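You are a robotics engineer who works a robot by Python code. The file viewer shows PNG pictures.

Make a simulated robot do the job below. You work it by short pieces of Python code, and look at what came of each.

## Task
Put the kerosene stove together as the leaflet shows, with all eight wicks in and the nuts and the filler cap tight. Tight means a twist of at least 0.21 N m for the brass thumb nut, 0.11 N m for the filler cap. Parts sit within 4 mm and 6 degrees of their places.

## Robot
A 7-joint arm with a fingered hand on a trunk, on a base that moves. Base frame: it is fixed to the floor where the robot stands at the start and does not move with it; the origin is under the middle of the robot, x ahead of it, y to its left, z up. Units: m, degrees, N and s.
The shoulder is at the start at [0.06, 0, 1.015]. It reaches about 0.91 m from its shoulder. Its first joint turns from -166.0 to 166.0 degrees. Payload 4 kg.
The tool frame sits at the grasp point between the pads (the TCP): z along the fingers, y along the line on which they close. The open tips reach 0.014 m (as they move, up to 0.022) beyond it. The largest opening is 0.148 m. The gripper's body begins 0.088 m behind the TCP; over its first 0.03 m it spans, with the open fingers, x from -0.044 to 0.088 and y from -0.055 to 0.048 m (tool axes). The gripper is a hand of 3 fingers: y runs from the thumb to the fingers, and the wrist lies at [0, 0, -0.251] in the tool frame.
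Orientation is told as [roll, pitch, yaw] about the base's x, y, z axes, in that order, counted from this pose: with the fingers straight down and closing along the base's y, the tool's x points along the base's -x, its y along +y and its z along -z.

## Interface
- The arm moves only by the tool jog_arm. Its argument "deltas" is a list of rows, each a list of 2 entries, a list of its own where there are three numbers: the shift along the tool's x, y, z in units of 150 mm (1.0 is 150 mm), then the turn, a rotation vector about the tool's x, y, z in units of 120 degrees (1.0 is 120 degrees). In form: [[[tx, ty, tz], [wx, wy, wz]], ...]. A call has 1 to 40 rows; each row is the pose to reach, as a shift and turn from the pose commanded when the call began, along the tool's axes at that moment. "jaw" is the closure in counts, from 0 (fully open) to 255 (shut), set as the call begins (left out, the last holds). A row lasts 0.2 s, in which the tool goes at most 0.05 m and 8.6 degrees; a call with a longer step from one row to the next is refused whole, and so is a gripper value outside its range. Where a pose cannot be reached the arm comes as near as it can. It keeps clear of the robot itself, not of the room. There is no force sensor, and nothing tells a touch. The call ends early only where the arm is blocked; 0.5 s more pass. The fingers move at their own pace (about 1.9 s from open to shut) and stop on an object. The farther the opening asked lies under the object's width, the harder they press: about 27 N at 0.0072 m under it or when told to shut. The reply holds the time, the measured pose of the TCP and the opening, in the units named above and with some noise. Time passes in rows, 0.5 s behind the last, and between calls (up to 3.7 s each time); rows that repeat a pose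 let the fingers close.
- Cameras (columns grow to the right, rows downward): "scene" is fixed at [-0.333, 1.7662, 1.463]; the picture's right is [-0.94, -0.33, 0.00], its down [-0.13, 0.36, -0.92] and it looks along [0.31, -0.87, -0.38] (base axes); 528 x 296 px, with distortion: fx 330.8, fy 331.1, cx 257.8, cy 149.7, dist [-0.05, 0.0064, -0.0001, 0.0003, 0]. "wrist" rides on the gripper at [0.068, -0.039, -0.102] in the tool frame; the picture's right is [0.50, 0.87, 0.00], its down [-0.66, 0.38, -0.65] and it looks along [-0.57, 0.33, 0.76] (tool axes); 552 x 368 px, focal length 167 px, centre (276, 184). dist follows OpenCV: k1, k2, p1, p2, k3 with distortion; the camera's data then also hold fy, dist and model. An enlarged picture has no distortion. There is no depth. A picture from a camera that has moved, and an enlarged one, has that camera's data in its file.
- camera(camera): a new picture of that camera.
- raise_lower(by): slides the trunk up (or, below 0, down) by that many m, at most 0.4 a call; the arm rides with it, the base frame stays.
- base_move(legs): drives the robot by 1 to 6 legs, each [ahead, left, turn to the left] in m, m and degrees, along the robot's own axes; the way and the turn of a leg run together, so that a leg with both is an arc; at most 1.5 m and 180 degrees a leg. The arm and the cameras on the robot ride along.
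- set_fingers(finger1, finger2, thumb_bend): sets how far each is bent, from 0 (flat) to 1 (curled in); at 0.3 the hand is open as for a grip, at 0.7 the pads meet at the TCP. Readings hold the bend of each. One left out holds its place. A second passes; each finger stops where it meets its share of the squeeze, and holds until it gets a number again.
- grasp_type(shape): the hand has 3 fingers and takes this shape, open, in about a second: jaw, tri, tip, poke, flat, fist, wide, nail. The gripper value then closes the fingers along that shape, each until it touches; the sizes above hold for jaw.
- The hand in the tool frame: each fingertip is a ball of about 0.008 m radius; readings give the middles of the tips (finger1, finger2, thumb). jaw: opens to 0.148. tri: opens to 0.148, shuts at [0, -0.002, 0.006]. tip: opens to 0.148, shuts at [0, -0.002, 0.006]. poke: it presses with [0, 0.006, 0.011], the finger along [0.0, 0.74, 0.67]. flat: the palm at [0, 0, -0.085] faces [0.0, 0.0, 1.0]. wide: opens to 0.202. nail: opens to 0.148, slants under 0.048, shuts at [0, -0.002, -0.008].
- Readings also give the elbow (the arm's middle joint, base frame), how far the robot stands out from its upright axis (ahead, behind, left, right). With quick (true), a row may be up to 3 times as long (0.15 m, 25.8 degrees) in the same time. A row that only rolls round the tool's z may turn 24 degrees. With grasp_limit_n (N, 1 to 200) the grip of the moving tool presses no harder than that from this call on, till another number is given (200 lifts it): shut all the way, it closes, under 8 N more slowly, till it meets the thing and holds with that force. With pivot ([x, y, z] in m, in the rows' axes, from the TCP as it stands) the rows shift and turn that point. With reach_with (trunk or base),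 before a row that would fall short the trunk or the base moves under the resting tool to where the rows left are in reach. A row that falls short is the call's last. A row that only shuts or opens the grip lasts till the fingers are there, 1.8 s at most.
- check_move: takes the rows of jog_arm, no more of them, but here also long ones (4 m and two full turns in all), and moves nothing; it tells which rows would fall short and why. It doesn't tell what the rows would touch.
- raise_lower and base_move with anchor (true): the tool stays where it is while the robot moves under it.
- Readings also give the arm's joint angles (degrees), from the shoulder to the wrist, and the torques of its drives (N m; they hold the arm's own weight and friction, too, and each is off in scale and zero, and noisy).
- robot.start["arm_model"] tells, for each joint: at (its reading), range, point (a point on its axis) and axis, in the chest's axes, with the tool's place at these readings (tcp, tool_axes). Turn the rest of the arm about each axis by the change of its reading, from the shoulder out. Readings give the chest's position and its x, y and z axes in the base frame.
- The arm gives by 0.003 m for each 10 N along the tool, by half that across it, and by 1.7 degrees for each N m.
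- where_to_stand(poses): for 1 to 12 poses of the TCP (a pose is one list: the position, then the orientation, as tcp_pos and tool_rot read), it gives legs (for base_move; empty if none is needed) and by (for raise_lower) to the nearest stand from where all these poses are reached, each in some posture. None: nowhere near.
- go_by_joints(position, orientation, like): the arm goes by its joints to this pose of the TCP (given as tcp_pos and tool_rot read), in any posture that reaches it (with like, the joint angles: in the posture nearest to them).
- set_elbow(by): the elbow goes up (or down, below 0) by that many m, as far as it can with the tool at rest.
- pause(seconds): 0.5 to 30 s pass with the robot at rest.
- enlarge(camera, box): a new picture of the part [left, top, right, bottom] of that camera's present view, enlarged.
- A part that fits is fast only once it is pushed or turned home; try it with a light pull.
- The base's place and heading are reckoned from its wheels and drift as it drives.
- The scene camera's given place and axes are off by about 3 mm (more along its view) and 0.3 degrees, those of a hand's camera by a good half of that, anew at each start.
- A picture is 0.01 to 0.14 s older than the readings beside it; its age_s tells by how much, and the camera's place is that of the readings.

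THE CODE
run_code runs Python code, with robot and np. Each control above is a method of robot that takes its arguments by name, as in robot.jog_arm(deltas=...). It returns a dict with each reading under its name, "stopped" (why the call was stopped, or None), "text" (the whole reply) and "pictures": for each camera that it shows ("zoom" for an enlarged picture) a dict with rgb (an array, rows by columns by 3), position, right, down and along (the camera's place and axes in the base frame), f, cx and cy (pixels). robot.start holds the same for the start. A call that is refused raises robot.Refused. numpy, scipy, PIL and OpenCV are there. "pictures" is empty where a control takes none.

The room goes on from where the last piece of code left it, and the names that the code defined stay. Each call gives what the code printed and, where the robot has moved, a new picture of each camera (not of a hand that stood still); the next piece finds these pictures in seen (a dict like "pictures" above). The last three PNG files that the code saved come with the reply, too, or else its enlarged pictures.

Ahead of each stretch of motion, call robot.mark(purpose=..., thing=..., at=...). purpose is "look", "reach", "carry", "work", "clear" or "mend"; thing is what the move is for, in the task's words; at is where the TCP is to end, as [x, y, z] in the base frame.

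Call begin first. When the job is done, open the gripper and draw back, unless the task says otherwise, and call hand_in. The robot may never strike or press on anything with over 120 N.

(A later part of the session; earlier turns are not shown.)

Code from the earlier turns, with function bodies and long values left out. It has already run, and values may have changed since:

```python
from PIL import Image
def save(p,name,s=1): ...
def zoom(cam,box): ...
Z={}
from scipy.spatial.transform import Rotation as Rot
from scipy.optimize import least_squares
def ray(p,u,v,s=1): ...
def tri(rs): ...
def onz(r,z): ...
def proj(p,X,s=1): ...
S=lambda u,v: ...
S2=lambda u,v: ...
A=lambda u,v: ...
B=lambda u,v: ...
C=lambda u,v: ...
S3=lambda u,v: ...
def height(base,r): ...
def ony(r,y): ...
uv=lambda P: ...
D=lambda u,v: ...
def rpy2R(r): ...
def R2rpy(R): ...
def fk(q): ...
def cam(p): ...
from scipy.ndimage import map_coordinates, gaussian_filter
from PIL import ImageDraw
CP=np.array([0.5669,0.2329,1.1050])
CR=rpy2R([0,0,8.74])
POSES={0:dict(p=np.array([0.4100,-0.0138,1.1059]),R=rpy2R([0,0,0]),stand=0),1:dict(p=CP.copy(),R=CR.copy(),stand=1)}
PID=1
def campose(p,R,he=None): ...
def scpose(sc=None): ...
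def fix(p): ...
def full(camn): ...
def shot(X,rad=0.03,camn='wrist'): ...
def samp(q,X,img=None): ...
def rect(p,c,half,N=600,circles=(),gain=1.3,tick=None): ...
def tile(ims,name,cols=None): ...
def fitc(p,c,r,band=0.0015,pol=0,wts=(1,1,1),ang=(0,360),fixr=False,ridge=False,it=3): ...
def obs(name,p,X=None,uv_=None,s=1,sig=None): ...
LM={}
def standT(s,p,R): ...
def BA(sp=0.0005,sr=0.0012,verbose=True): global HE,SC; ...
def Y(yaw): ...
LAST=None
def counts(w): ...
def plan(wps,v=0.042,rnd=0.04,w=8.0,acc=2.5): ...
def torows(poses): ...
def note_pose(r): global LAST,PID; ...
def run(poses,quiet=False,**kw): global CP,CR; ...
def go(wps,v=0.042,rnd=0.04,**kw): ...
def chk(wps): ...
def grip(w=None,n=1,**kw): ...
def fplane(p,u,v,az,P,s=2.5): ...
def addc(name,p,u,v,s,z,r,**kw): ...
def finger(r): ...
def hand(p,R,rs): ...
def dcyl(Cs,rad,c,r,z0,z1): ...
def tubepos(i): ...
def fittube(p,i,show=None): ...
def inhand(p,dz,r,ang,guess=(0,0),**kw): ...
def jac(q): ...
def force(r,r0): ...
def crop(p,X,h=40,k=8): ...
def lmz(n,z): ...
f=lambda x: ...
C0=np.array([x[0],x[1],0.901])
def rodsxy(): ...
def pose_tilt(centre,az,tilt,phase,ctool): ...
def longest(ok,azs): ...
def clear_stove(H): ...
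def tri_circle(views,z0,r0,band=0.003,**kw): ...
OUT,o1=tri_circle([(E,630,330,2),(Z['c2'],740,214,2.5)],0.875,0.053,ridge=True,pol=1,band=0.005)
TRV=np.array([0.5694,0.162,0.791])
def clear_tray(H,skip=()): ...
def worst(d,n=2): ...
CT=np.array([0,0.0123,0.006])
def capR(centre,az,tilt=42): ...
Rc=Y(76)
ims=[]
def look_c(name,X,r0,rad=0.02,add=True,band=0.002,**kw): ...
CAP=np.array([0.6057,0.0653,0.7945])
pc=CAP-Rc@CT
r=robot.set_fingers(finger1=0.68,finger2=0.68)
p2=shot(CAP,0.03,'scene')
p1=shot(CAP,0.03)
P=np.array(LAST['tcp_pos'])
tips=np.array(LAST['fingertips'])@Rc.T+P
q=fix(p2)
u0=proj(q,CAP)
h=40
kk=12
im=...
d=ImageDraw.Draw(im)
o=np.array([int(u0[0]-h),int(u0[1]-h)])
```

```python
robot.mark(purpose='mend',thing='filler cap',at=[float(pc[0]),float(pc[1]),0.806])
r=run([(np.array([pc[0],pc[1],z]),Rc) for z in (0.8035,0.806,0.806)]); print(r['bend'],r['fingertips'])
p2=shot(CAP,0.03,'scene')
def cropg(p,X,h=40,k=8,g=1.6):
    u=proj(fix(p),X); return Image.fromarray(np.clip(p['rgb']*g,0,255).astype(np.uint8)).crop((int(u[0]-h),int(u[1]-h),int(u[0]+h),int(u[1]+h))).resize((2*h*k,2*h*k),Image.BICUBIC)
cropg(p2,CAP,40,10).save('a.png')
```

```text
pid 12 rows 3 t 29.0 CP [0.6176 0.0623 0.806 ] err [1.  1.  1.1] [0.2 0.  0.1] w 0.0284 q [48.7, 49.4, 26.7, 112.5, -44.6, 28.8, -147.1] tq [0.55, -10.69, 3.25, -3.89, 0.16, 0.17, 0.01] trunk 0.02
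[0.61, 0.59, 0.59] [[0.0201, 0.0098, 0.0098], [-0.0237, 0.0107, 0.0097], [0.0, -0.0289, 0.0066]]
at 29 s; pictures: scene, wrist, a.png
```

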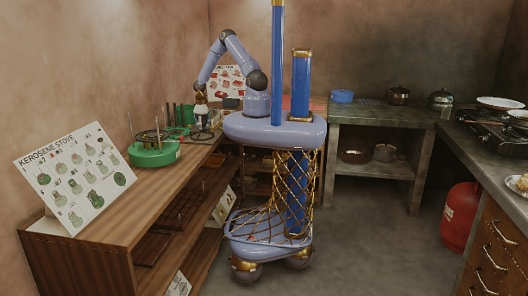

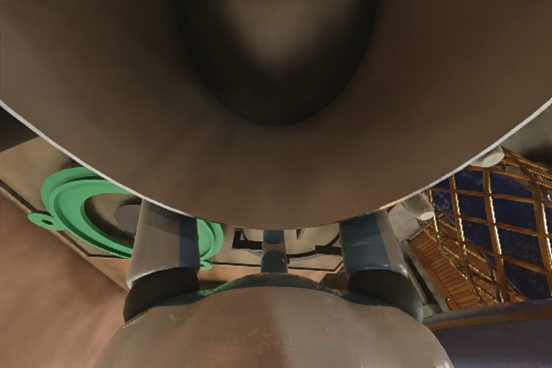

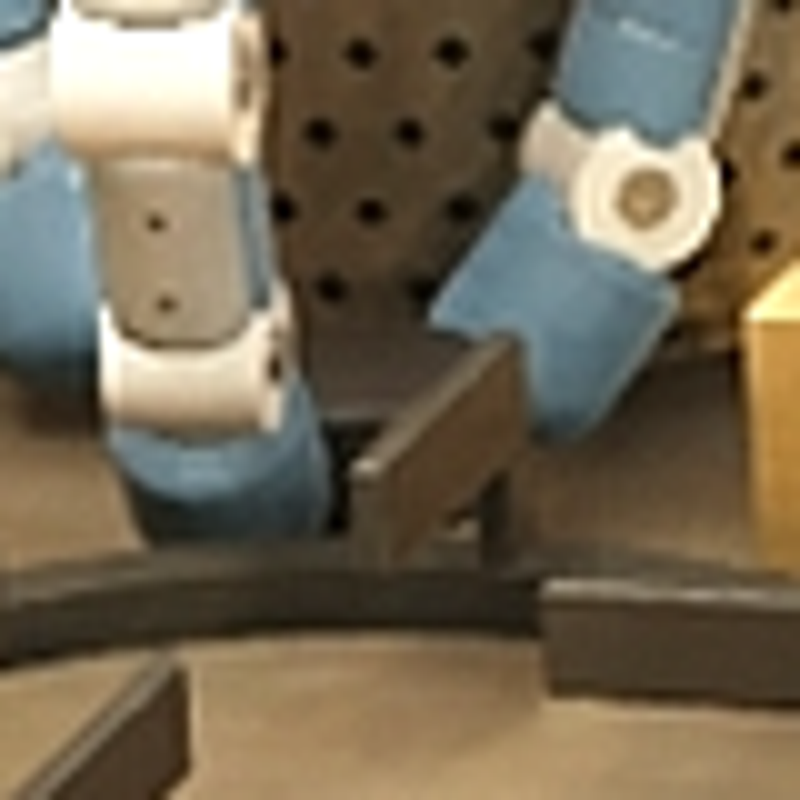

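```python
robot.mark(purpose='carry',thing='filler cap',at=[0.741,0.44,0.872])
r=go([([pc[0],pc[1],0.825],Rc,0.01),([pc[0],pc[1],0.925],Rc,0.035),([0.66,0.17,0.935],Y(68),0.035)]); print(r['bend'],r['fingertips'])
X=CP+CR@np.array([0,0.011,0.012])
p1=shot(X,0.02); p2=shot(X,0.03,'scene'); Z['cap2']=p1
tile([cropg(p2,X,40,7),Image.fromarray(p1['rgb']).resize((828,552))],'a.png')
```

```text
pid 13 rows 10 t 31.5 CP [0.66  0.17  0.935] err [ 0.5  0.4 -0.5] [-0.2  0.1  0.2] w 0.0271 q [41.3, 36.3, 38.2, 108.6, -30.8, 45.7, -135.8] tq [0.3, -9.61, 3.7, -6.49, 0.09, 0.08, 0.09] trunk 0.02
[0.61, 0.59, 0.59] [[0.0209, 0.0079, 0.0111], [-0.0224, 0.0097, 0.0132], [0.0002, -0.0272, 0.0057]]
at 31 s; pictures: scene, wrist, a.png
```

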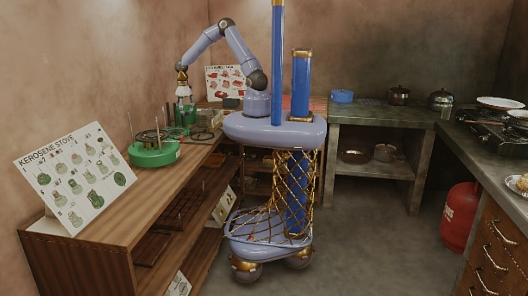

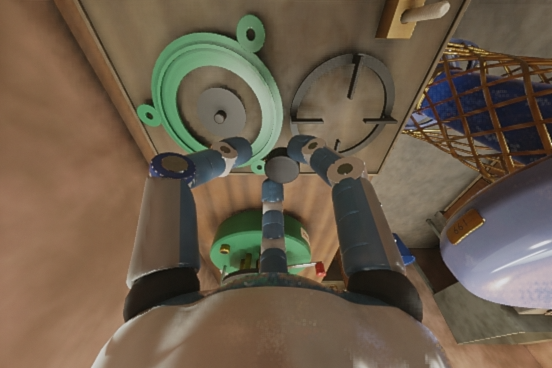

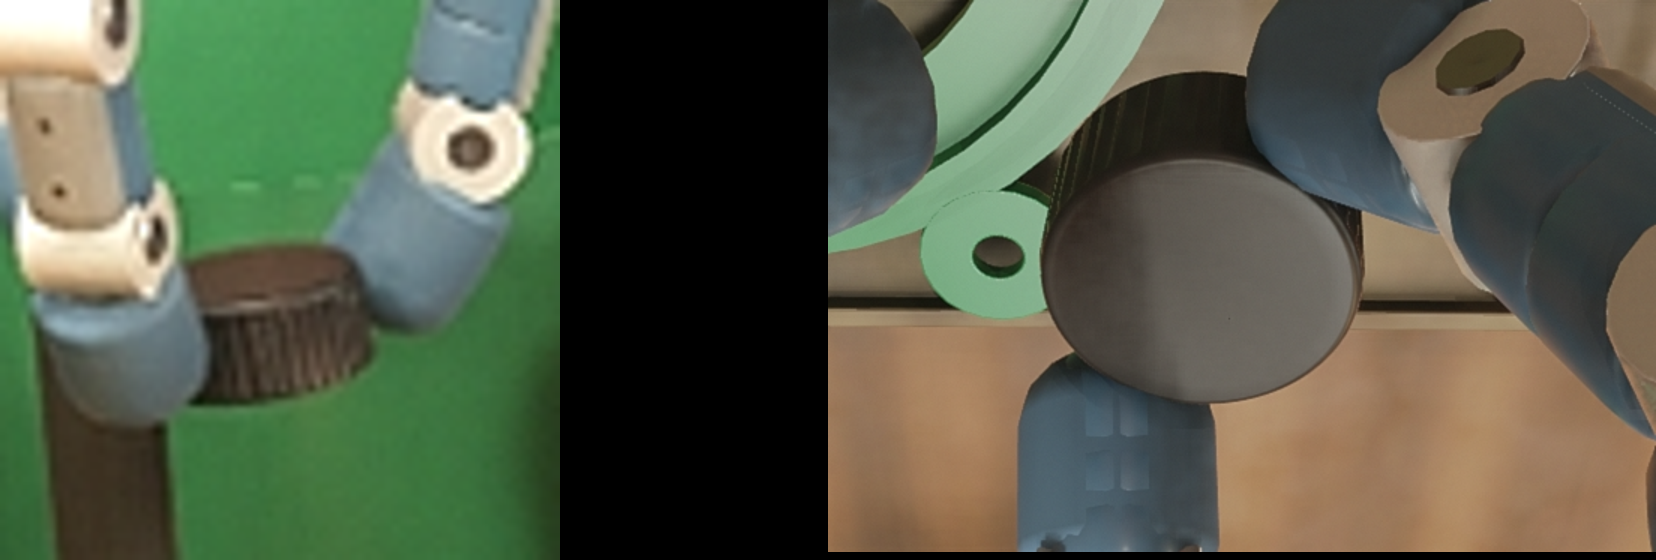

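```python
def circ3(c,nrm,r,N=360):
    nrm=nrm/np.linalg.norm(nrm); e1=np.cross(nrm,[0,1,0]); e1/=np.linalg.norm(e1); e2=np.cross(nrm,e1); a=np.linspace(0,2*np.pi,N)
    return c+r*(np.cos(a)[:,None]*e1+np.sin(a)[:,None]*e2)
def pdist(U,pts):
    A_=U[:-1];B_=U[1:]; out=[]
    for p_ in pts:
        t=np.clip(((p_-A_)*(B_-A_)).sum(1)/((B_-A_)**2).sum(1),0,1); dd=p_-(A_+t[:,None]*(B_-A_)); j=np.argmin((dd**2).sum(1)); e=(B_-A_)[j]; out.append((e[0]*dd[j,1]-e[1]*dd[j,0])/np.linalg.norm(e))
    return np.array(out)
def fitcyl(c0,items,prior=None):
    """items: (picture, points px, radius, depth under the top, sigma px)"""
    def f(x):
        nrm=np.array([x[3],x[4],1.]); nrm/=np.linalg.norm(nrm)
        return np.concatenate([pdist(proj(fix(p_),circ3(x[:3]-nrm*dz,nrm,r_)),np.array(pts,float))/sg for p_,pts,r_,dz,sg in items]+([] if prior is None else [prior(x)]))
    s=least_squares(f,[*c0,0,0],x_scale=[0.001]*3+[0.03]*2,loss='soft_l1'); return s.x[:3],np.degrees(s.x[3:]),np.round(s.fun,1)
def uncrop(p,X,h,k,pts):
    u=proj(fix(p),X); return np.array(pts)/k+[int(u[0]-h),int(u[1]-h)]
wp=lambda pts:(np.array(pts)-[828,0])/1.5
items=[(p1,wp([(1042,270),(1058,335),(1108,382),(1200,403),(1290,389),(1345,340),(1363,265)]),0.0153,0.0007,1),
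 (p1,wp([(1200,72),(1130,85),(1085,115),(1245,77)]),0.0153,0.0135,1),
 (p1,wp([(1200,160),(1120,178),(1290,186)]),0.0148,0.0002,1.5),
 (p2,uncrop(p2,X,40,7,[(270,305),(330,292),(270,247),(320,244)]),0.015,0.0002,0.7),
 (p2,uncrop(p2,X,40,7,[(200,404),(270,401),(330,388),(372,355)]),0.0153,0.0135,0.7)]
c,tl,res=fitcyl(CP+CR@np.array([0,0.009,0.009]),items); print(c,CR.T@(c-CP),tl,res)
c_,tl,res=fitcyl(c,items[:3]); print(c_,CR.T@(c_-CP),tl,res)
c_,tl,res=fitcyl(c,items[3:],lambda x:(x[:3]-c)/0.002); print(c_,tl,res)
ims=[]
cn,pn=look_c('neck',LM['neck'],0.0079,pol=1,wts=(1,0.5,-1),add=False)
look_c('ear1',LM['ear1'],0.0149,pol=-1,wts=(-1,1.5,-0.5)); look_c('ear2',LM['ear2'],0.0149,pol=-1,wts=(-1,1.5,-0.5)); look_c('disc',LM['disc'],0.005,add=False)
tile(ims,'a.png'); save(pn,'b.png',2)
```

```text
[0.6537 0.1744 0.9241] [-0.0017  0.0075  0.0109] [3.346  4.5794] [-3.5 -0.9  1.  -1.1  1.5 -0.8 -0.  -0.2  0.9  0.9 -0.3  0.4 -1.  -0.7 -0.8 -0.  -1.4 -1.  -0.  -0.5 -0.5 -2.5]
[0.6536 0.1746 0.9239] [-0.0018  0.0076  0.0111] [2.6596 4.765 ] [-3.  -0.7  1.2 -0.5  2.3 -0.3 -0.3 -0.   1.   0.8 -0.2  0.7 -0.4 -0.8]
[0.6547 0.175  0.924 ] [1.9987 1.4358] [-0.2  0.2 -0.4  0.6  0.3 -0.  -0.2 -0.3  0.5  0.3 -0.1]
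neck [0.7323 0.4487 0.8619] 7.83 0.11 102
ear1 [0.6969 0.0918 0.8015] 14.94 0.05 96
ear2 [0.6752 0.2603 0.8012] 15.14 0.06 61
disc [0.7349 0.1832 0.8103] 5.92 0.1 86
at 31 s; pictures: a.png, b.png
```

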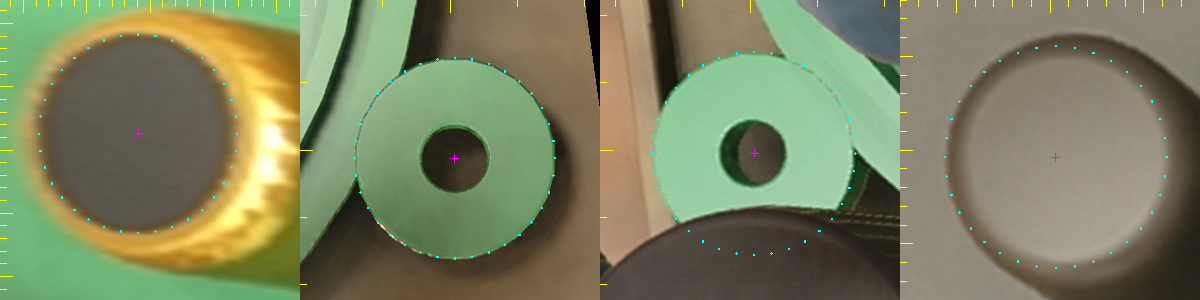

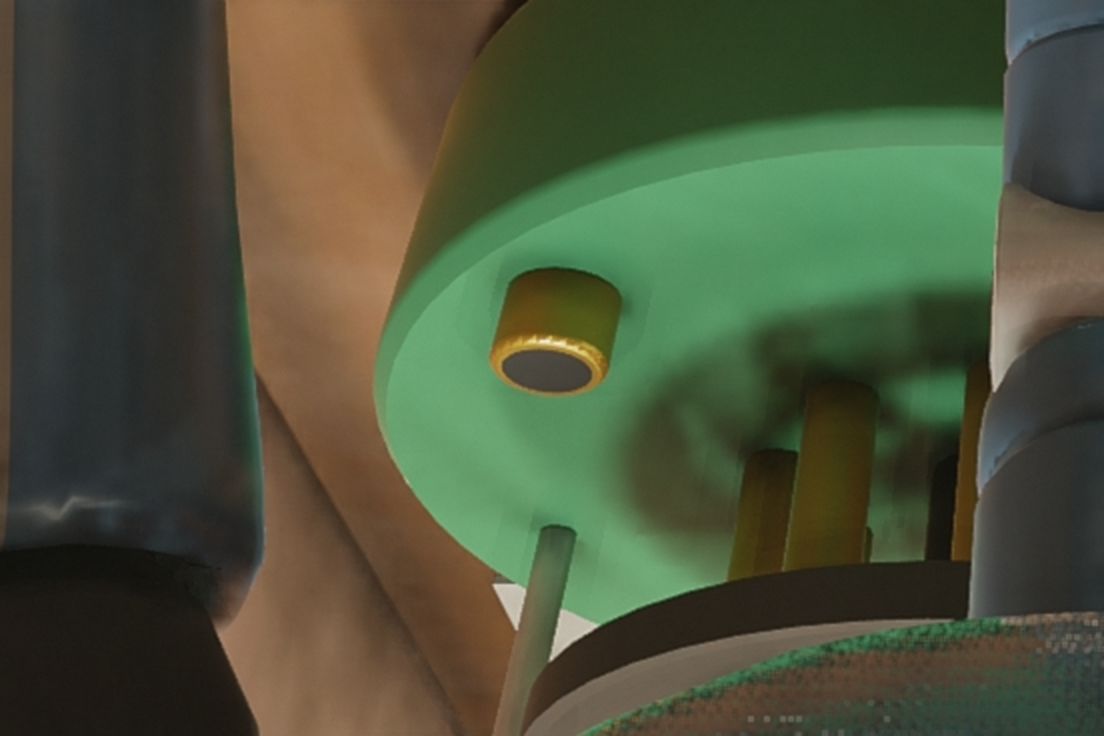

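```python
obs('neck',pn,cn,sig=0.0006)
c,rr,e,n=fitc(Z['w1n'],LM['neck'],0.0079,pol=1,wts=(1,0.5,-1)); print(c,rr,e,n); obs('neck',Z['w1n'],c,sig=0.0006)
sd=BA(); print(LM['neck'],sd['neck']*1000)
def edges(p,c,nrm,r,ang,band=4,pol=0,wts=(1,1,1),step=4):
    q=fix(p); g=gaussian_filter(q['rgb'].astype(float)@np.array(wts)/np.abs(wts).sum(),0.7)
    nrm=nrm/np.linalg.norm(nrm); a=np.radians(np.arange(ang[0],ang[1],step)); e1=np.array([1,0,0])-nrm*nrm[0]; e1/=np.linalg.norm(e1); e2=np.cross(nrm,e1)
    Pf=lambda a,r:proj(q,c+r*(np.cos(a)[:,None]*e1+np.sin(a)[:,None]*e2))
    U=Pf(a,r); Tn=Pf(a+1e-3,r)-U; Nn=np.stack([Tn[:,1],-Tn[:,0]],1); Nn/=np.linalg.norm(Nn,axis=1,keepdims=True); Nn*=np.sign(((Pf(a,r*1.01)-U)*Nn).sum(1))[:,None]
    t=np.linspace(-band,band,8*int(band)+1); Pp=U[:,None]+Nn[:,None]*t[None,:,None]
    I=map_coordinates(g,[Pp[...,1]-0.5,Pp[...,0]-0.5],order=3,mode='nearest'); G=np.gradient(I,axis=1); G=np.abs(G) if pol==0 else G*pol; j=G.argmax(1); ok=(j>0)&(j<len(t)-1)
    return (U+Nn*t[j][:,None])[ok]
cc=np.array([0.6537,0.1744,0.9241]); nn=np.array([0.04,0.06,1])
e_top=np.vstack([edges(p1,cc-nn*0.0007,nn,0.0153,(5,75),pol=1),edges(p1,cc-nn*0.0007,nn,0.0153,(110,170),pol=1)])
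e_bot=edges(p1,cc-nn*0.0135,nn,0.0153,(272,335),pol=1)
e_near=edges(p1,cc,nn,0.0146,(190,370),pol=-1,band=4)
im=Image.fromarray(np.clip(p1['rgb']*1.5,0,255).astype(np.uint8)).resize((1104,736),Image.LANCZOS); d=ImageDraw.Draw(im)
for E_,col in ((e_top,'red'),(e_bot,'yellow'),(e_near,'cyan')):
    for u in E_*2: d.ellipse([u[0]-2,u[1]-2,u[0]+2,u[1]+2],fill=col)
im.save('a.png')
ph=shot(CP+[0,0,0.04],0.06,'scene'); save(ph,'b.png',2.5)
```

```text
[0.7316 0.4485 0.8619] 0.007773320858668314 0.11563623204682935 103
HE mm [-0.374   0.2398 -0.0345] +- [0.7948 0.7686 1.4765] deg [-0.0441  0.1191  0.0105] 
SC [ 1.4217 -0.0416 -0.5637] [ 0.2526  0.0748 -0.2648] stands {0: array([-2.4176, -0.2294, -2.1262]), 1: array([0., 0., 0.])}
rms 0.46037929340822664 worst [('knob', 0, np.float64(1.3)), ('rod3', 's', np.float64(1.3)), ('nutA', 's', np.float64(0.9)), ('nutC', 's', np.float64(0.9)), ('nutB', 's', np.float64(0.8))]
[0.7324 0.4487 0.8615] [0.9331 1.0444 1.8585]
at 31 s; pictures: a.png, b.png
```

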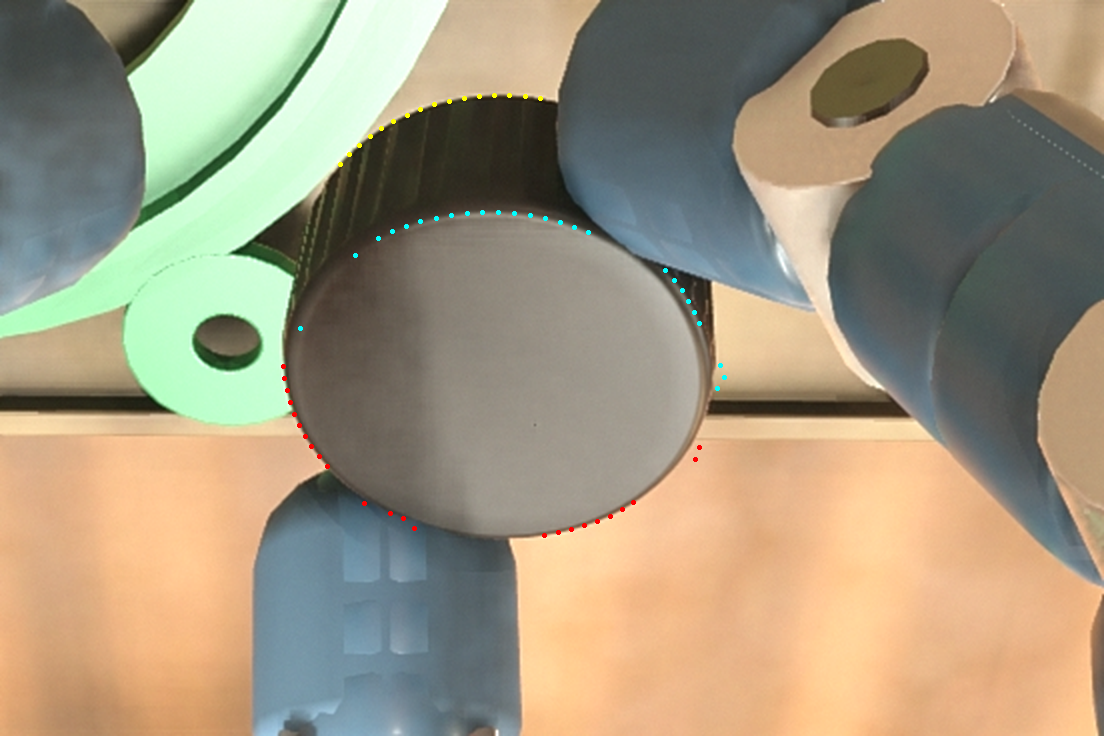

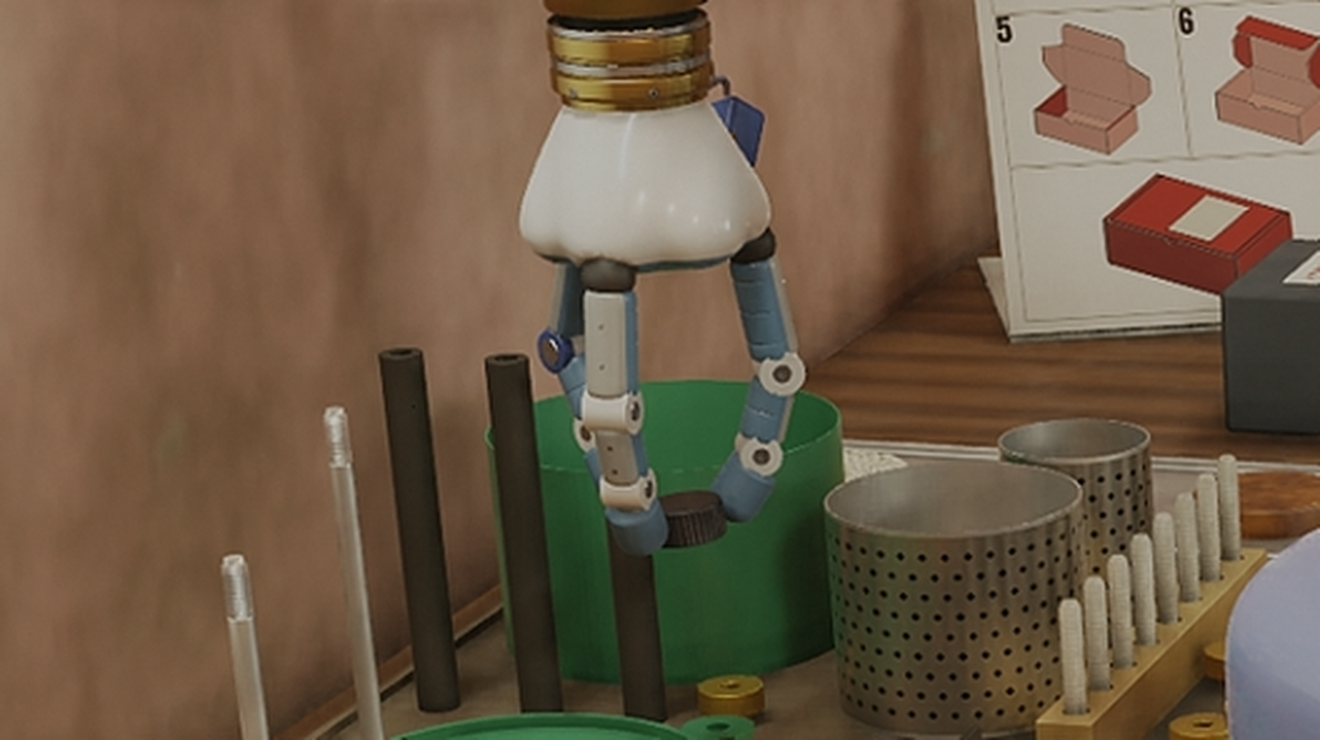

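```python
print('f1',[fplane(ph,*q,218,CP) for q in [(755,245),(779,368),(758,451),(741,503)]])
ok=lambda E_,f:np.array([u for u in E_ if f(u*2)])
it=[(p1,np.vstack([ok(e_top,lambda u:u[0]<340 or 530<u[0]<660),np.array([(712,380),(700,420),(672,470),(500,537)])/2]),0.0153,0.0007,0.6),(p1,e_bot,0.0153,0.0135,0.6),
    (p1,ok(e_near,lambda u:350<u[0]<600),0.0148,0.0002,1.5),items[3],items[4]]
c,tl,res=fitcyl(cc,it); print(c,CR.T@(c-POSES[PID]['pe']),tl,res)
capT=CR.T@(c-POSES[PID]['pe']); capN=CR.T@np.array([*np.radians(tl),1]); capN/=np.linalg.norm(capN); print(capT,capN)
def hand2(p,R,F_list,tipr=0.0105):
    Sx=[]
    for az,F in zip((30,150,270),F_list):
        e=np.array([np.cos(np.radians(az)),np.sin(np.radians(az))]); rad=[0.010,0.0115,0.0105,tipr]
        for i in range(3):
            for t in np.linspace(0,1,8):
                q=F[i]*(1-t)+F[i+1]*t; Sx.append([*(e*q[0]),q[1],rad[i]*(1-t)+rad[i+1]*t])
    Sx=np.array(Sx); B_=hand(p,R,0.03)
    return np.vstack([Sx[:,:3]@R.T+p,B_[0][72:]]),np.concatenate([Sx[:,3],B_[1][72:]])
```

```text
f1 [array([ 0.0372, -0.0859]), array([ 0.0426, -0.0373]), array([ 0.0321, -0.0053]), array([0.0239, 0.0148])]
[0.6543 0.1754 0.9228] [-0.0025  0.0077  0.012 ] [4.196  4.5331] [-0.9 -0.8 -1.1 -1.  -0.4 -0.2 -0.1  0.1  0.2  0.3  1.4  0.7  0.4  0.1 -0.1 -0.3 -0.9 -1.5 -3.4 -6.7 -3.5  0.5  0.  -0.  -0.  -0.1  0.3  0.3  0.2
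  0.2  0.2 -0.2  0.3 -0.  -0.3 -0.2 -0.3 -0.  -0.5 -0.5 -0.3 -0.1 -0.1 -0.1  0.1  0.1 -0.1 -0.1 -0.1 -0.  -0.2 -0.2 -0.3 -0.9 -2.9 -1.7  1.2  1.7
 -2.9 -2.9 -2.4 -0.8]
[-0.0025  0.0077  0.012 ] [-0.1002 -0.038  -0.9942]
at 31 s; pictures: none, as the robot has not moved
```

```python
for r_,h_ in [(0.0153,0.0135),(0.015,0.0135),(0.015,0.0125),(0.015,0.0145),(0.0147,0.0135),(0.0147,0.0125)]:
    top=np.vstack([ok(e_top,lambda u:u[0]<340 or 530<u[0]<660),np.array([(713,380),(703,425),(680,466),(500,538)])/2])
    it=[(p1,top,r_-0.0002,0.0006,0.6),(p1,e_bot,r_,h_,0.6),(p1,ok(e_near,lambda u:350<u[0]<600),r_-0.0005,0.0002,1.5),(p2,items[3][1],r_-0.0003,0.0002,1.0),(p2,items[4][1],r_,h_,1.0)]
    c,tl,res=fitcyl(cc,it); print(r_,h_,CR.T@(c-POSES[PID]['pe']),tl,round(np.sqrt((res**2).mean()),2),res[-8:])
```

```text
0.0153 0.0135 [-0.0023  0.0075  0.0116] [4.1775 4.3823] 0.58 [-1.6 -0.7  0.4  0.8 -1.5 -1.5 -1.2 -0.9]
0.015 0.0135 [-0.0013  0.0068  0.0099] [3.9637 3.8346] 0.46 [ 0.5  1.1 -1.3 -1.   0.7  0.6  0.7 -0.7]
0.015 0.0125 [-0.0002  0.0062  0.0084] [3.9768 5.059 ] 1.45 [ 2.1  2.6 -3.4 -3.2  3.4  3.2  3.3  1.4]
0.015 0.0145 [-0.0024  0.0074  0.0114] [4.0396 2.509 ] 1.11 [-1.  -0.4  0.8  1.2 -2.  -2.  -1.9  0.6]
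0.0147 0.0135 [-0.0003  0.0061  0.0082] [3.8938 3.3551] 1.12 [ 2.8  3.1 -3.2 -2.9  3.1  2.9  2.8  0.9]
0.0147 0.0125 [0.0009 0.0054 0.0064] [4.1401 4.8217] 1.83 [ 4.5  4.9 -3.6 -2.   6.   5.7  5.6  3.5]
at 31 s; pictures: none, as the robot has not moved
```

```python
capT=np.array([-0.0014,0.0069,0.0102]); capN=CR.T@np.array([*np.radians([4.0,3.8]),1]); capN/=np.linalg.norm(capN)
Fp=np.array([[0.039,-0.09],[0.0445,-0.040],[0.034,-0.0075],[0.024,0.012]])
def level(yaw,nT,frac=1.0):
    R=Y(yaw); n=R@nT; ax=np.cross(n,[0,0,1]); return Rot.from_rotvec(ax/np.linalg.norm(ax)*np.arcsin(np.linalg.norm(ax))*frac).as_matrix()@R
NKT=LM['neck']
for yaw in (46,50,54,58):
    R_=level(yaw,capN,0.85); print(yaw,[worst(clear_stove(hand2(np.array([NKT[0],NKT[1],z])-R_@capT,R_,[Fp,Fp,finger(0.029)])),1) for z in (0.89,0.875,0.866)])
```

```text
46 [[('plate', np.float64(-0.2))], [('plate', np.float64(-2.4))], [('plate', np.float64(-3.4))]]
50 [[('plate', np.float64(2.2))], [('plate', np.float64(0.4))], [('plate', np.float64(-0.3))]]
54 [[('plate', np.float64(2.4))], [('plate', np.float64(0.0))], [('plate', np.float64(-1.2))]]
58 [[('plate', np.float64(0.5))], [('plate', np.float64(-2.1))], [('plate', np.float64(-3.5))]]
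at 31 s; pictures: none, as the robot has not moved
```

```python
axo=np.array([-np.sin(np.radians(-38)),np.cos(np.radians(-38)),0])
Rn=Rot.from_rotvec(axo*np.radians(2.0)).as_matrix()@level(52,capN,0.9)
print(R2rpy(Rn),np.degrees(Rn@capN),[worst(clear_stove(hand2(np.array([NKT[0],NKT[1],z])-Rn@capT,Rn,[Fp,Fp,finger(0.029)])),1) for z in (0.89,0.875,0.866)])
ph_=np.array([NKT[0],NKT[1],0.915])-Rn@capT
r=go([([0.742,0.37,0.94],Rn),(ph_,Rn,0.03)],v=0.035); print(r['bend'],r['fingertips'])
X=CP+CR@capT
p1=shot(X-[0,0,0.025],0.03); p2=shot(X-[0,0,0.02],0.03,'scene'); Z['cap3']=p1
cn,rr,e,n=fitc(p1,LM['neck'],0.0078,pol=1,wts=(1,0.5,-1)); print(cn,rr,e,n)
im=Image.fromarray(np.clip(p1['rgb']*1.3,0,255).astype(np.uint8)).resize((1104,736),Image.LANCZOS); d=ImageDraw.Draw(im)
def drawc(d,p_,c,nrm,r_,s,col,N=40):
    for u in proj(fix(p_),circ3(np.array(c),np.array(nrm,float),r_,N))*s: d.ellipse([u[0]-1.5,u[1]-1.5,u[0]+1.5,u[1]+1.5],fill=col)
n_=CR@capN
drawc(d,p1,X-n_*0.0006,n_,0.0148,2,'cyan'); drawc(d,p1,X-n_*0.0135,n_,0.015,2,'yellow'); drawc(d,p1,LM['neck'],[0,0,1],0.0078,2,'red')
tile([im,cropg(p2,X-[0,0,0.02],50,6)],'a.png')
```

```text
[-0.0484 -4.5048 51.9232] [ 2.0633 -0.9767 57.2503] [[('plate', np.float64(3.9))], [('plate', np.float64(2.2))], [('plate', np.float64(1.3))]]
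pid 14 rows 11 t 34.1 CP [0.7365 0.4428 0.9251] err [0.8 0.6 1.3] [-0.1  0.2 -0. ] w 0.0271 q [3.2, 52.1, 32.5, 77.7, -28.9, 54.4, -98.9] tq [0.33, -12.71, 3.71, -7.03, 0.16, 0.02, -0.01] trunk 0.02
[0.61, 0.59, 0.59] [[0.0195, 0.0079, 0.0109], [-0.0224, 0.0097, 0.0132], [0.0002, -0.0272, 0.0057]]
[0.7319 0.4486 0.8615] 0.007892888257560784 0.02751623312431499 102
at 34 s; pictures: scene, wrist
```

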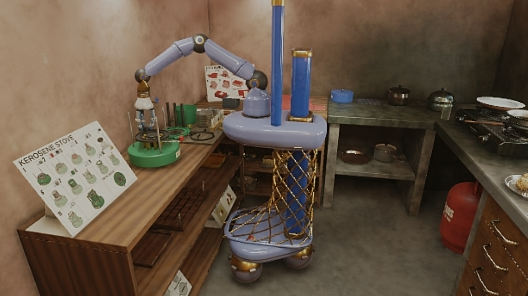

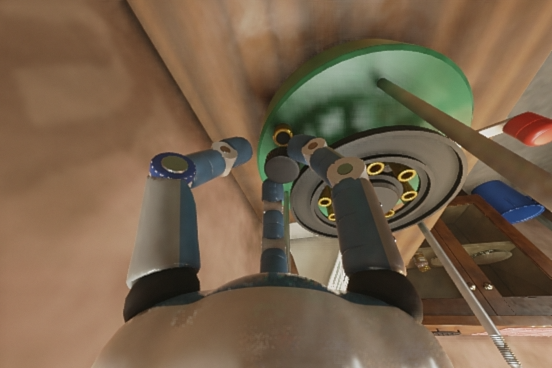

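```python
im.save('b.png'); cropg(p2,X-[0,0,0.02],50,6).save('c.png')
obs('neck',p1,cn,sig=0.0005)
def tubepos(i):
    return LM.get('t%d'%i, np.array([C0[0]+0.0433*np.cos(np.radians(45*i+1.3)),C0[1]+0.0433*np.sin(np.radians(45*i+1.3)),0.901]))
ims=[]
for i in (0,1,3,4,5,6):
    p_=shot(tubepos(i),0.012); c,rr,e,n=fittube(p_,i,ims); print(i,c,round(rr*1000,2),round(e,2),n); Z['t14_%d'%i]=(p_,c)
tile(ims,'a.png',3)
```

```text
0 [0.6918 0.5114 0.901 ] 6.1 0.12 73
1 [0.6783 0.5417 0.901 ] 6.18 0.15 37
3 [0.6169 0.5403 0.9004] 5.75 0.2 43
4 [0.6057 0.5092 0.9011] 6.06 0.14 83
5 [0.6196 0.4792 0.901 ] 6.06 0.13 67
6 [0.6491 0.4667 0.901 ] 6.11 0.06 90
at 34 s; pictures: b.png, c.png, a.png
```

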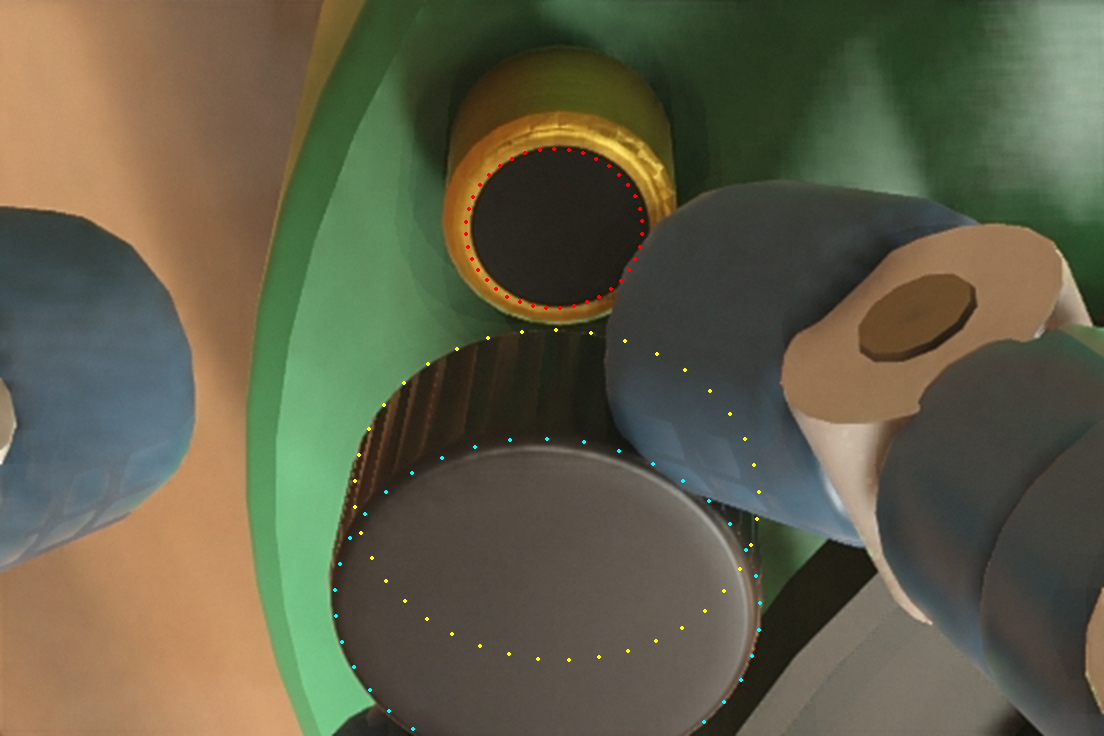

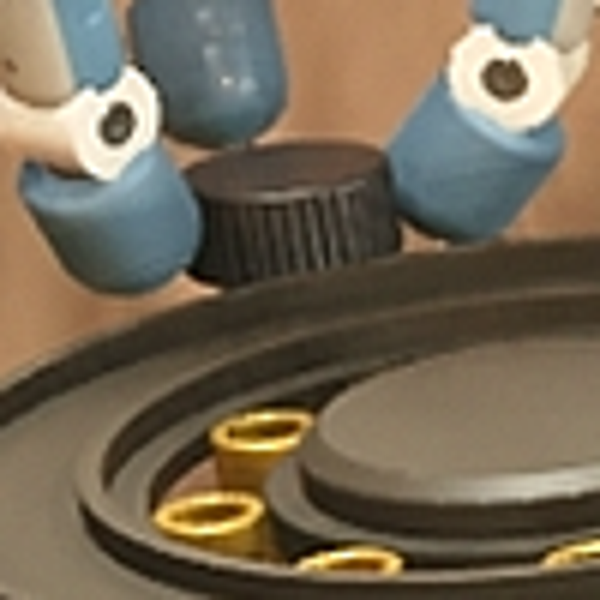

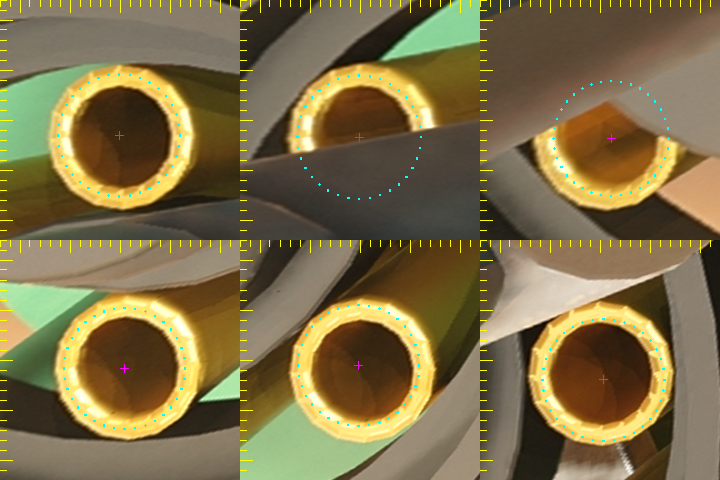

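```python
def fittube(p,i,show=None,X=None):
    X=tubepos(i) if X is None else X
    c0,_,_,_=fitc(p,X,0.0061,band=0.003,pol=1,ridge=True,wts=(1,0.3,-1.0),it=3)
    c1,r1,e1,n1=fitc(p,c0,0.0049,band=0.0009,pol=1,wts=(1,1,0)); c2,r2,e2,n2=fitc(p,c0,0.0073,band=0.0009,pol=-1,wts=(1,0.0,-1))
    c=(c1*n1+c2*n2)/max(n1+n2,1)
    if show is not None: show.append(rect(p,X,0.012,240,[(c[0],c[1],r1),(c[0],c[1],r2)]))
    return c,r1,np.linalg.norm(c1-c2)*1000,min(n1,n2)
for key,idx in [('w1p',[1,2,3,4,5,6]),('p5b',[2,3,4])]:
    for i in idx: obs('t%d'%i,Z[key],fittube(Z[key],i)[0],sig=0.0005)
for i in (0,4,5,6):
    p_=Z['t14_%d'%i][0]; c,rr,e,n=fittube(p_,i); print(i,c,rr,e,n); obs('t%d'%i,p_,c,sig=0.0005)
sd=BA(); print(LM['neck'],POSES[PID]['d']*1000)
r0=LAST
r=go([(ph_-[0,0,0.034],Rn,0.015),(ph_-[0,0,0.046],Rn,0.004)],rnd=0.003); print(r['fingertips'],force(r,r0))
X=CP+CR@capT
p1=shot(X-[0,0,0.008],0.03)
im=Image.fromarray(np.clip(p1['rgb']*1.3,0,255).astype(np.uint8)).resize((1104,736),Image.LANCZOS); d=ImageDraw.Draw(im)
drawc(d,p1,X-n_*0.0006,n_,0.0148,2,'cyan'); drawc(d,p1,X-n_*0.0135,n_,0.015,2,'yellow'); drawc(d,p1,LM['neck']-[0,0,0.0135],[0,0,1],0.0105,2,'red'); im.save('a.png'); print(X)
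```

```text
0 [0.6917 0.5111 0.901 ] 0.005071576722205697 0.15844263464923458 103
4 [0.6059 0.5088 0.9011] 0.005050353656993191 0.10473240776335106 95
5 [0.6191 0.4787 0.901 ] 0.005054503270834859 0.12028714234454348 96
6 [0.6497 0.4669 0.901 ] 0.005078587235919455 0.07888389157252132 120
HE mm [-0.6325  0.225   0.1578] +- [0.7338 0.7394 1.4653] deg [-0.0426  0.1757 -0.0049] 
SC [ 1.364  -0.6345 -0.857 ] [ 0.2363  0.1161 -0.2405] stands {0: array([-2.2849, -0.4004, -1.692 ]), 1: array([0., 0., 0.])}
rms 0.4878021978449606 worst [('knob', 0, np.float64(1.3)), ('rod3', 's', np.float64(1.2)), ('neck', 1, np.float64(1.2)), ('pin', 1, np.float64(1.1)), ('t4', 1, np.float64(1.1))]
[0.7323 0.4492 0.8608] [ 0.2911  0.1468  0.2136 -0.0515  0.1746 -0.412 ]
pid 15 rows 8 t 36.0 CP [0.7365 0.4428 0.8791] err [ 0.7 -0.4  1.5] [ 0.1  0.1 -0.1] w 0.0269 q [2.3, 56.2, 30.6, 78.3, -30.7, 49.7, -98.0] tq [0.23, -12.67, 3.59, -6.5, 0.06, -0.05, 0.05] trunk 0.02
[[0.0195, 0.0079, 0.0109], [-0.0224, 0.0097, 0.0132], [0.0002, -0.0272, 0.0057]] [-0.3889 -0.0747  1.0596]
[0.7324 0.4487 0.869 ]
at 36 s; pictures: scene, wrist, a.png
```

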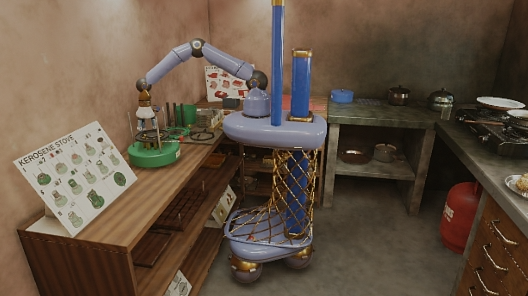

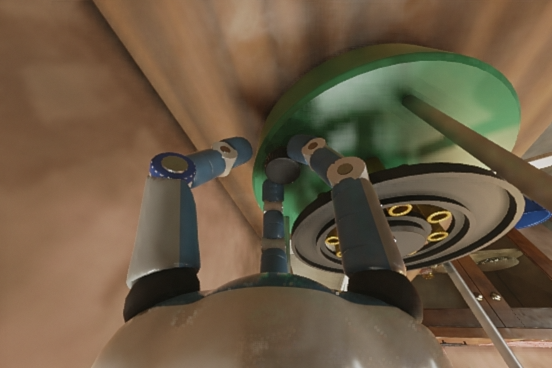

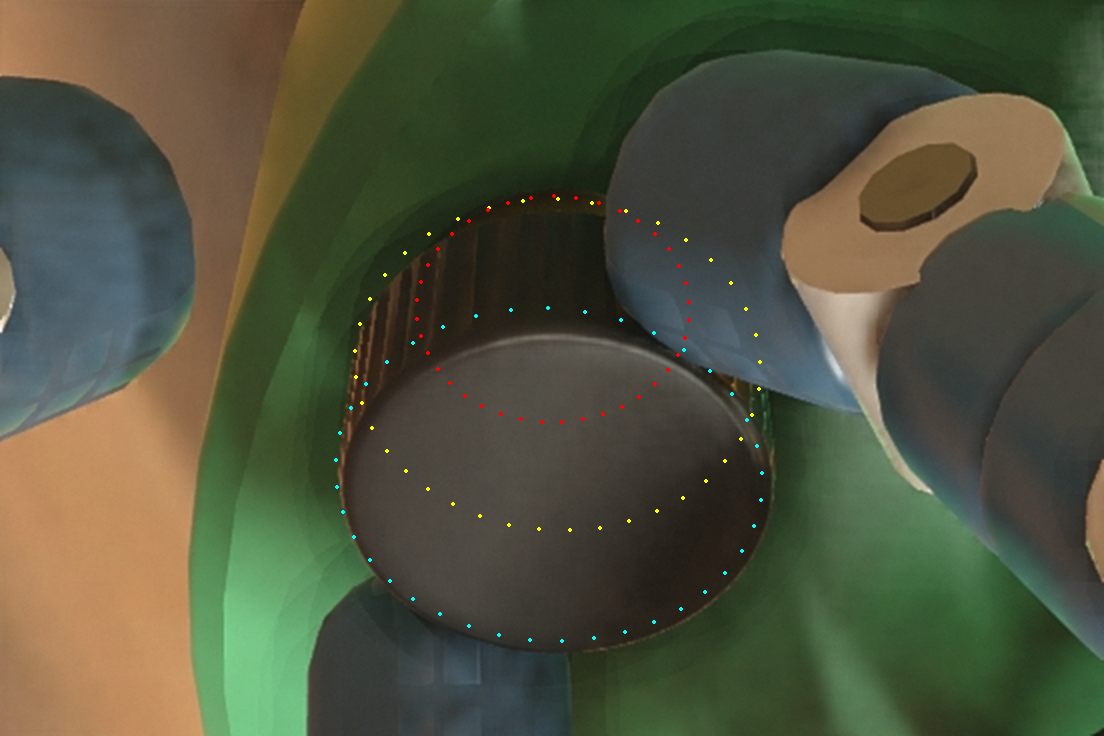

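```python
def fitcap(p,X0,n0,arcs_top,arcs_bot,near,draw='a.png',it=2,band=6,manual=None):
    c=np.array(X0,float); n=np.array(n0,float)
    for k_ in range(it):
        n=n/np.linalg.norm(n)
        if manual is not None and k_==0: top,bot,nr=[np.array(m)/2 for m in manual]
        else:
            top=np.vstack([edges(p,c-n*0.0006,n,0.0148,a,band=band,pol=0) for a in arcs_top]); bot=np.vstack([edges(p,c-n*0.0135,n,0.015,a,band=band,pol=0) for a in arcs_bot]); nr=np.vstack([edges(p,c-n*0.0002,n,0.0145,a,band=band,pol=-1) for a in near])
        c,tl,res=fitcyl(c,[(p,top,0.0148,0.0006,0.6),(p,bot,0.015,0.0135,0.8),(p,nr,0.0145,0.0002,0.8)]); n=np.array([*np.radians(tl),1]); band=3
    n=n/np.linalg.norm(n)
    im=Image.fromarray(np.clip(p['rgb']*2.0,0,255).astype(np.uint8)).resize((1104,736),Image.LANCZOS); d=ImageDraw.Draw(im)
    drawc(d,p,c-n*0.0006,n,0.0148,2,'cyan'); drawc(d,p,c-n*0.0135,n,0.015,2,'yellow'); im.save(draw)
    return c,tl,np.sqrt((res**2).mean())
man=[[(340,470),(352,540),(400,600),(620,648),(700,613),(755,550),(774,480)],[(550,211),(500,218),(450,240),(400,278),(590,214)],[(550,335),(480,346),(420,378),(620,346)]]
c,tl,e=fitcap(p1,X,n_,None,None,None,it=1,manual=man); print(c,tl,e, 'bottom',c-0.0135*np.array([*np.radians(tl),1]),'neck',LM['neck'])
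p2=shot(LM['neck'],0.03,'scene'); cropg(p2,LM['neck']+[0,0,0.02],60,6,2).save('b.png')
```

```text
[0.7318 0.4488 0.8707] [0.6013 0.8786] 1.5229494410518032 bottom [0.7317 0.4486 0.8572] neck [0.7323 0.4492 0.8608]
at 36 s; pictures: a.png, b.png
```

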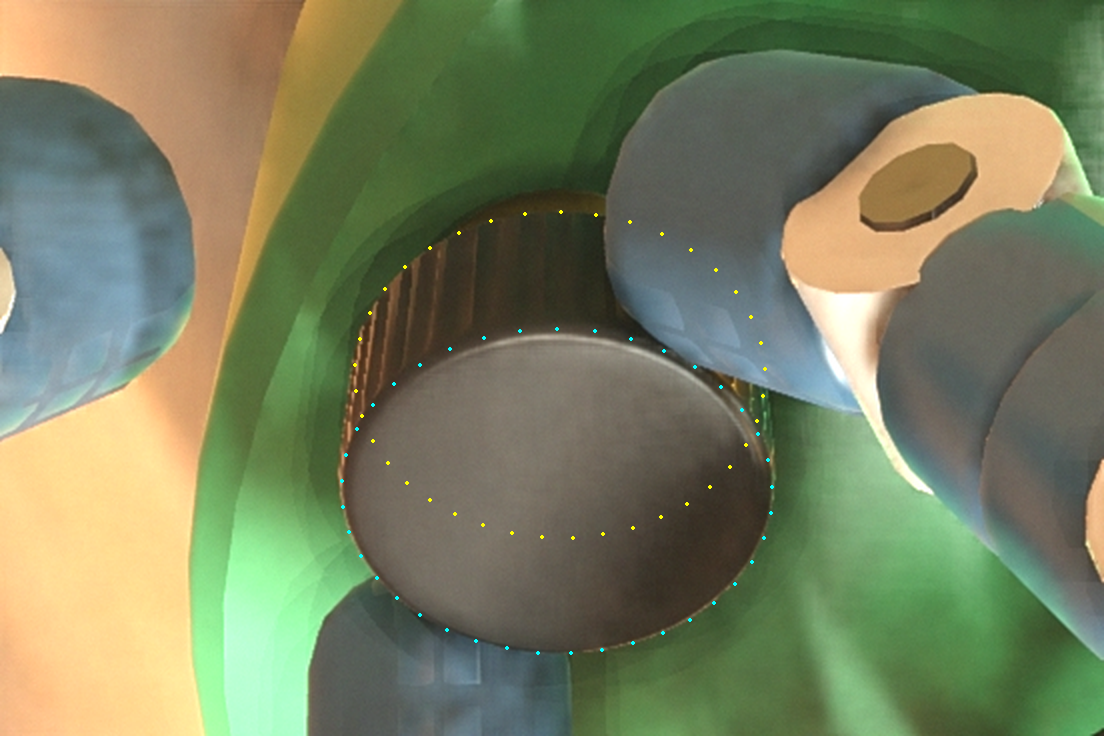

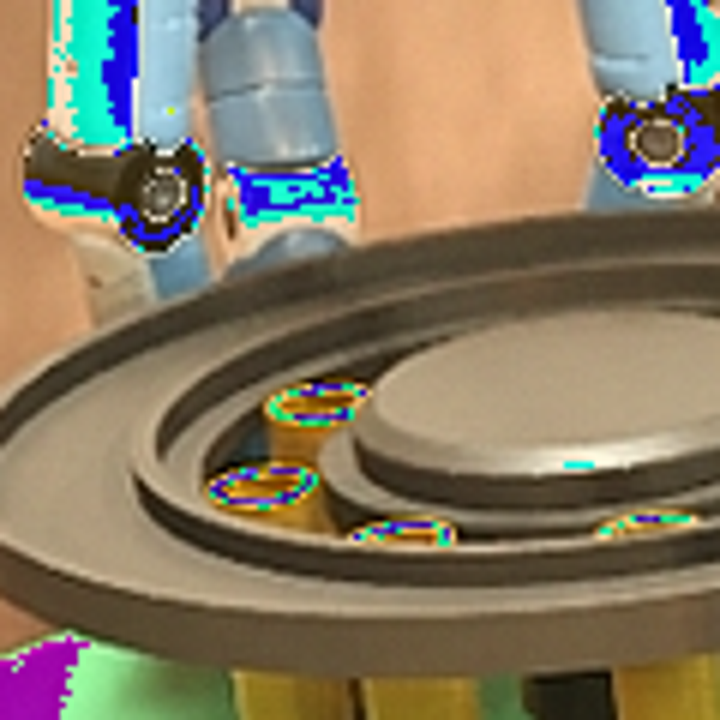

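```python
def cropg(p,X,h=40,k=8,g=1.6):
    u=proj(fix(p),X); return Image.fromarray(np.clip(p['rgb']*float(g),0,255).astype(np.uint8)).crop((int(u[0]-h),int(u[1]-h),int(u[0]+h),int(u[1]+h))).resize((2*h*k,2*h*k),Image.BICUBIC)
T=np.array([LM['t%d'%i] for i in (2,3,4,5,6)]); a=np.radians(45*np.array([2,3,4,5,6]))
f=lambda x:(np.stack([x[0]+x[2]*np.cos(a+x[3]),x[1]+x[2]*np.sin(a+x[3])],1)-T[:,:2]).ravel()
x=least_squares(f,[0.649,0.51,0.043,0]).x; print(x,np.degrees(x[3]),f(x)*1000,T[:,2]); C0=np.array([x[0],x[1],T[:,2].mean()]); RODS=rodsxy(); print(RODS)
e2=np.array([np.cos(np.radians(150)),np.sin(np.radians(150)),0]); CT2=-e2*0.0105+[0,0,0.009]
NX=np.array([0.7322,0.4490])
def strokepose(az,z,tilt=44): return pose_tilt(np.array([NX[0],NX[1],z]),az,tilt,330,CT2)
Fo=finger(0.031)+[[0,0],[0,0],[0,0.001],[0,0.002]]; Fw=finger(0.082)
for tilt in (42,46,50):
  for z in (0.865,0.861):
    out=[]
    for az in (-50,-54,-58,-100,-104,-108,-112):
        p_,R_=strokepose(az,z,tilt); d1=clear_stove(hand2(p_,R_,[Fp,Fw,Fp])); d2=clear_stove(hand2(p_,R_,[Fo,Fw,Fo])); d={k_:min(d1[k_],d2[k_]) for k_ in d1}; d.pop('tank')
        out.append((az,)+worst(d,1)[0])
    print(tilt,z,[(a_,b_,float(c_)) for a_,b_,c_ in out],round(d2['tank']*1000,1))
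p_,R_=strokepose(-55,0.865,46); print(p_,R2rpy(R_))
up=CP+np.array([0.012,-0.01,0.06]); pre=p_+np.array([0.008,-0.012,0.035])
wps=[(up,None),(pre,R_),(p_,R_)]+[strokepose(az,0.865,46) for az in (-70,-85,-105)]
print(chk(wps))
for P_,RR_ in plan(wps[:2]): print(worst(clear_stove(hand2(P_,RR_,[finger(0.03)]*3)),1),end=' ')
print(worst(clear_stove(hand2(pre,R_,[Fo,Fw,Fo]))),worst(clear_stove(hand2(pre,R_,[Fo,finger(0.055),Fo]))))
```

```text
[0.6494 0.5104 0.0433 0.0212] 1.2152203027158153 [ 0.1232 -0.0698 -0.1903 -0.2036 -0.0418  0.2382 -0.0746  0.0677  0.1835 -0.0325] [0.901  0.9006 0.901  0.9011 0.9012]
[array([0.7397, 0.5497]), array([0.5702, 0.5689]), array([0.6384, 0.4125])]
42 0.865 [(-50, 'wall', -0.4), (-54, 'wall', 9.4), (-58, 'plate', 12.6), (-100, 'plate', 5.3), (-104, 'plate', 2.5), (-108, 'plate', -0.7), (-112, 'plate', -4.1)] 7.7
42 0.861 [(-50, 'wall', -0.4), (-54, 'plate', 8.3), (-58, 'plate', 8.6), (-100, 'plate', 7.6), (-104, 'plate', 4.7), (-108, 'plate', 1.6), (-112, 'plate', -1.9)] 3.7
46 0.865 [(-50, 'wall', -7.0), (-54, 'wall', 3.3), (-58, 'wall', 14.2), (-100, 'plate', 7.5), (-104, 'plate', 4.8), (-108, 'plate', 1.9), (-112, 'plate', -1.2)] 6.9
46 0.861 [(-50, 'wall', -7.0), (-54, 'wall', 3.3), (-58, 'plate', 13.1), (-100, 'plate', 10.1), (-104, 'plate', 7.3), (-108, 'plate', 4.4), (-112, 'plate', 1.1)] 2.9
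50 0.865 [(-50, 'wall', -13.3), (-54, 'wall', -2.3), (-58, 'wall', 9.3), (-100, 'plate', 9.8), (-104, 'plate', 7.3), (-108, 'plate', 4.5), (-112, 'plate', 1.6)] 6.1
50 0.861 [(-50, 'wall', -13.3), (-54, 'wall', -2.3), (-58, 'wall', 9.3), (-100, 'plate', 12.6), (-104, 'plate', 10.0), (-108, 'plate', 7.2), (-112, 'plate', 4.2)] 2.1
[0.7317 0.4497 0.8788] [ 27.3735 -38.5331  85.2691]
every row is in reach
fingertips at the last pose, as now bent (base frame): [[0.716, 0.453, 0.862], [0.742, 0.474, 0.888], [0.755, 0.438, 0.865]]
[('plate', np.float64(5.4))] [('plate', np.float64(21.1))] [('plate', np.float64(24.6))] [('plate', np.float64(24.6))] [('plate', np.float64(23.4))] [('plate', np.float64(22.0))] [('plate', np.float64(20.3))] [('plate', np.float64(19.0))] [('plate', np.float64(17.8))] [('wall', np.float64(4.8))] [('wall', np.float64(-0.1))] [('wall', np.float64(-0.1)), ('plate', np.float64(23.0))] [('wall', np.float64(-0.1)), ('plate', np.float64(23.0))]
at 36 s; pictures: scene, wrist
```

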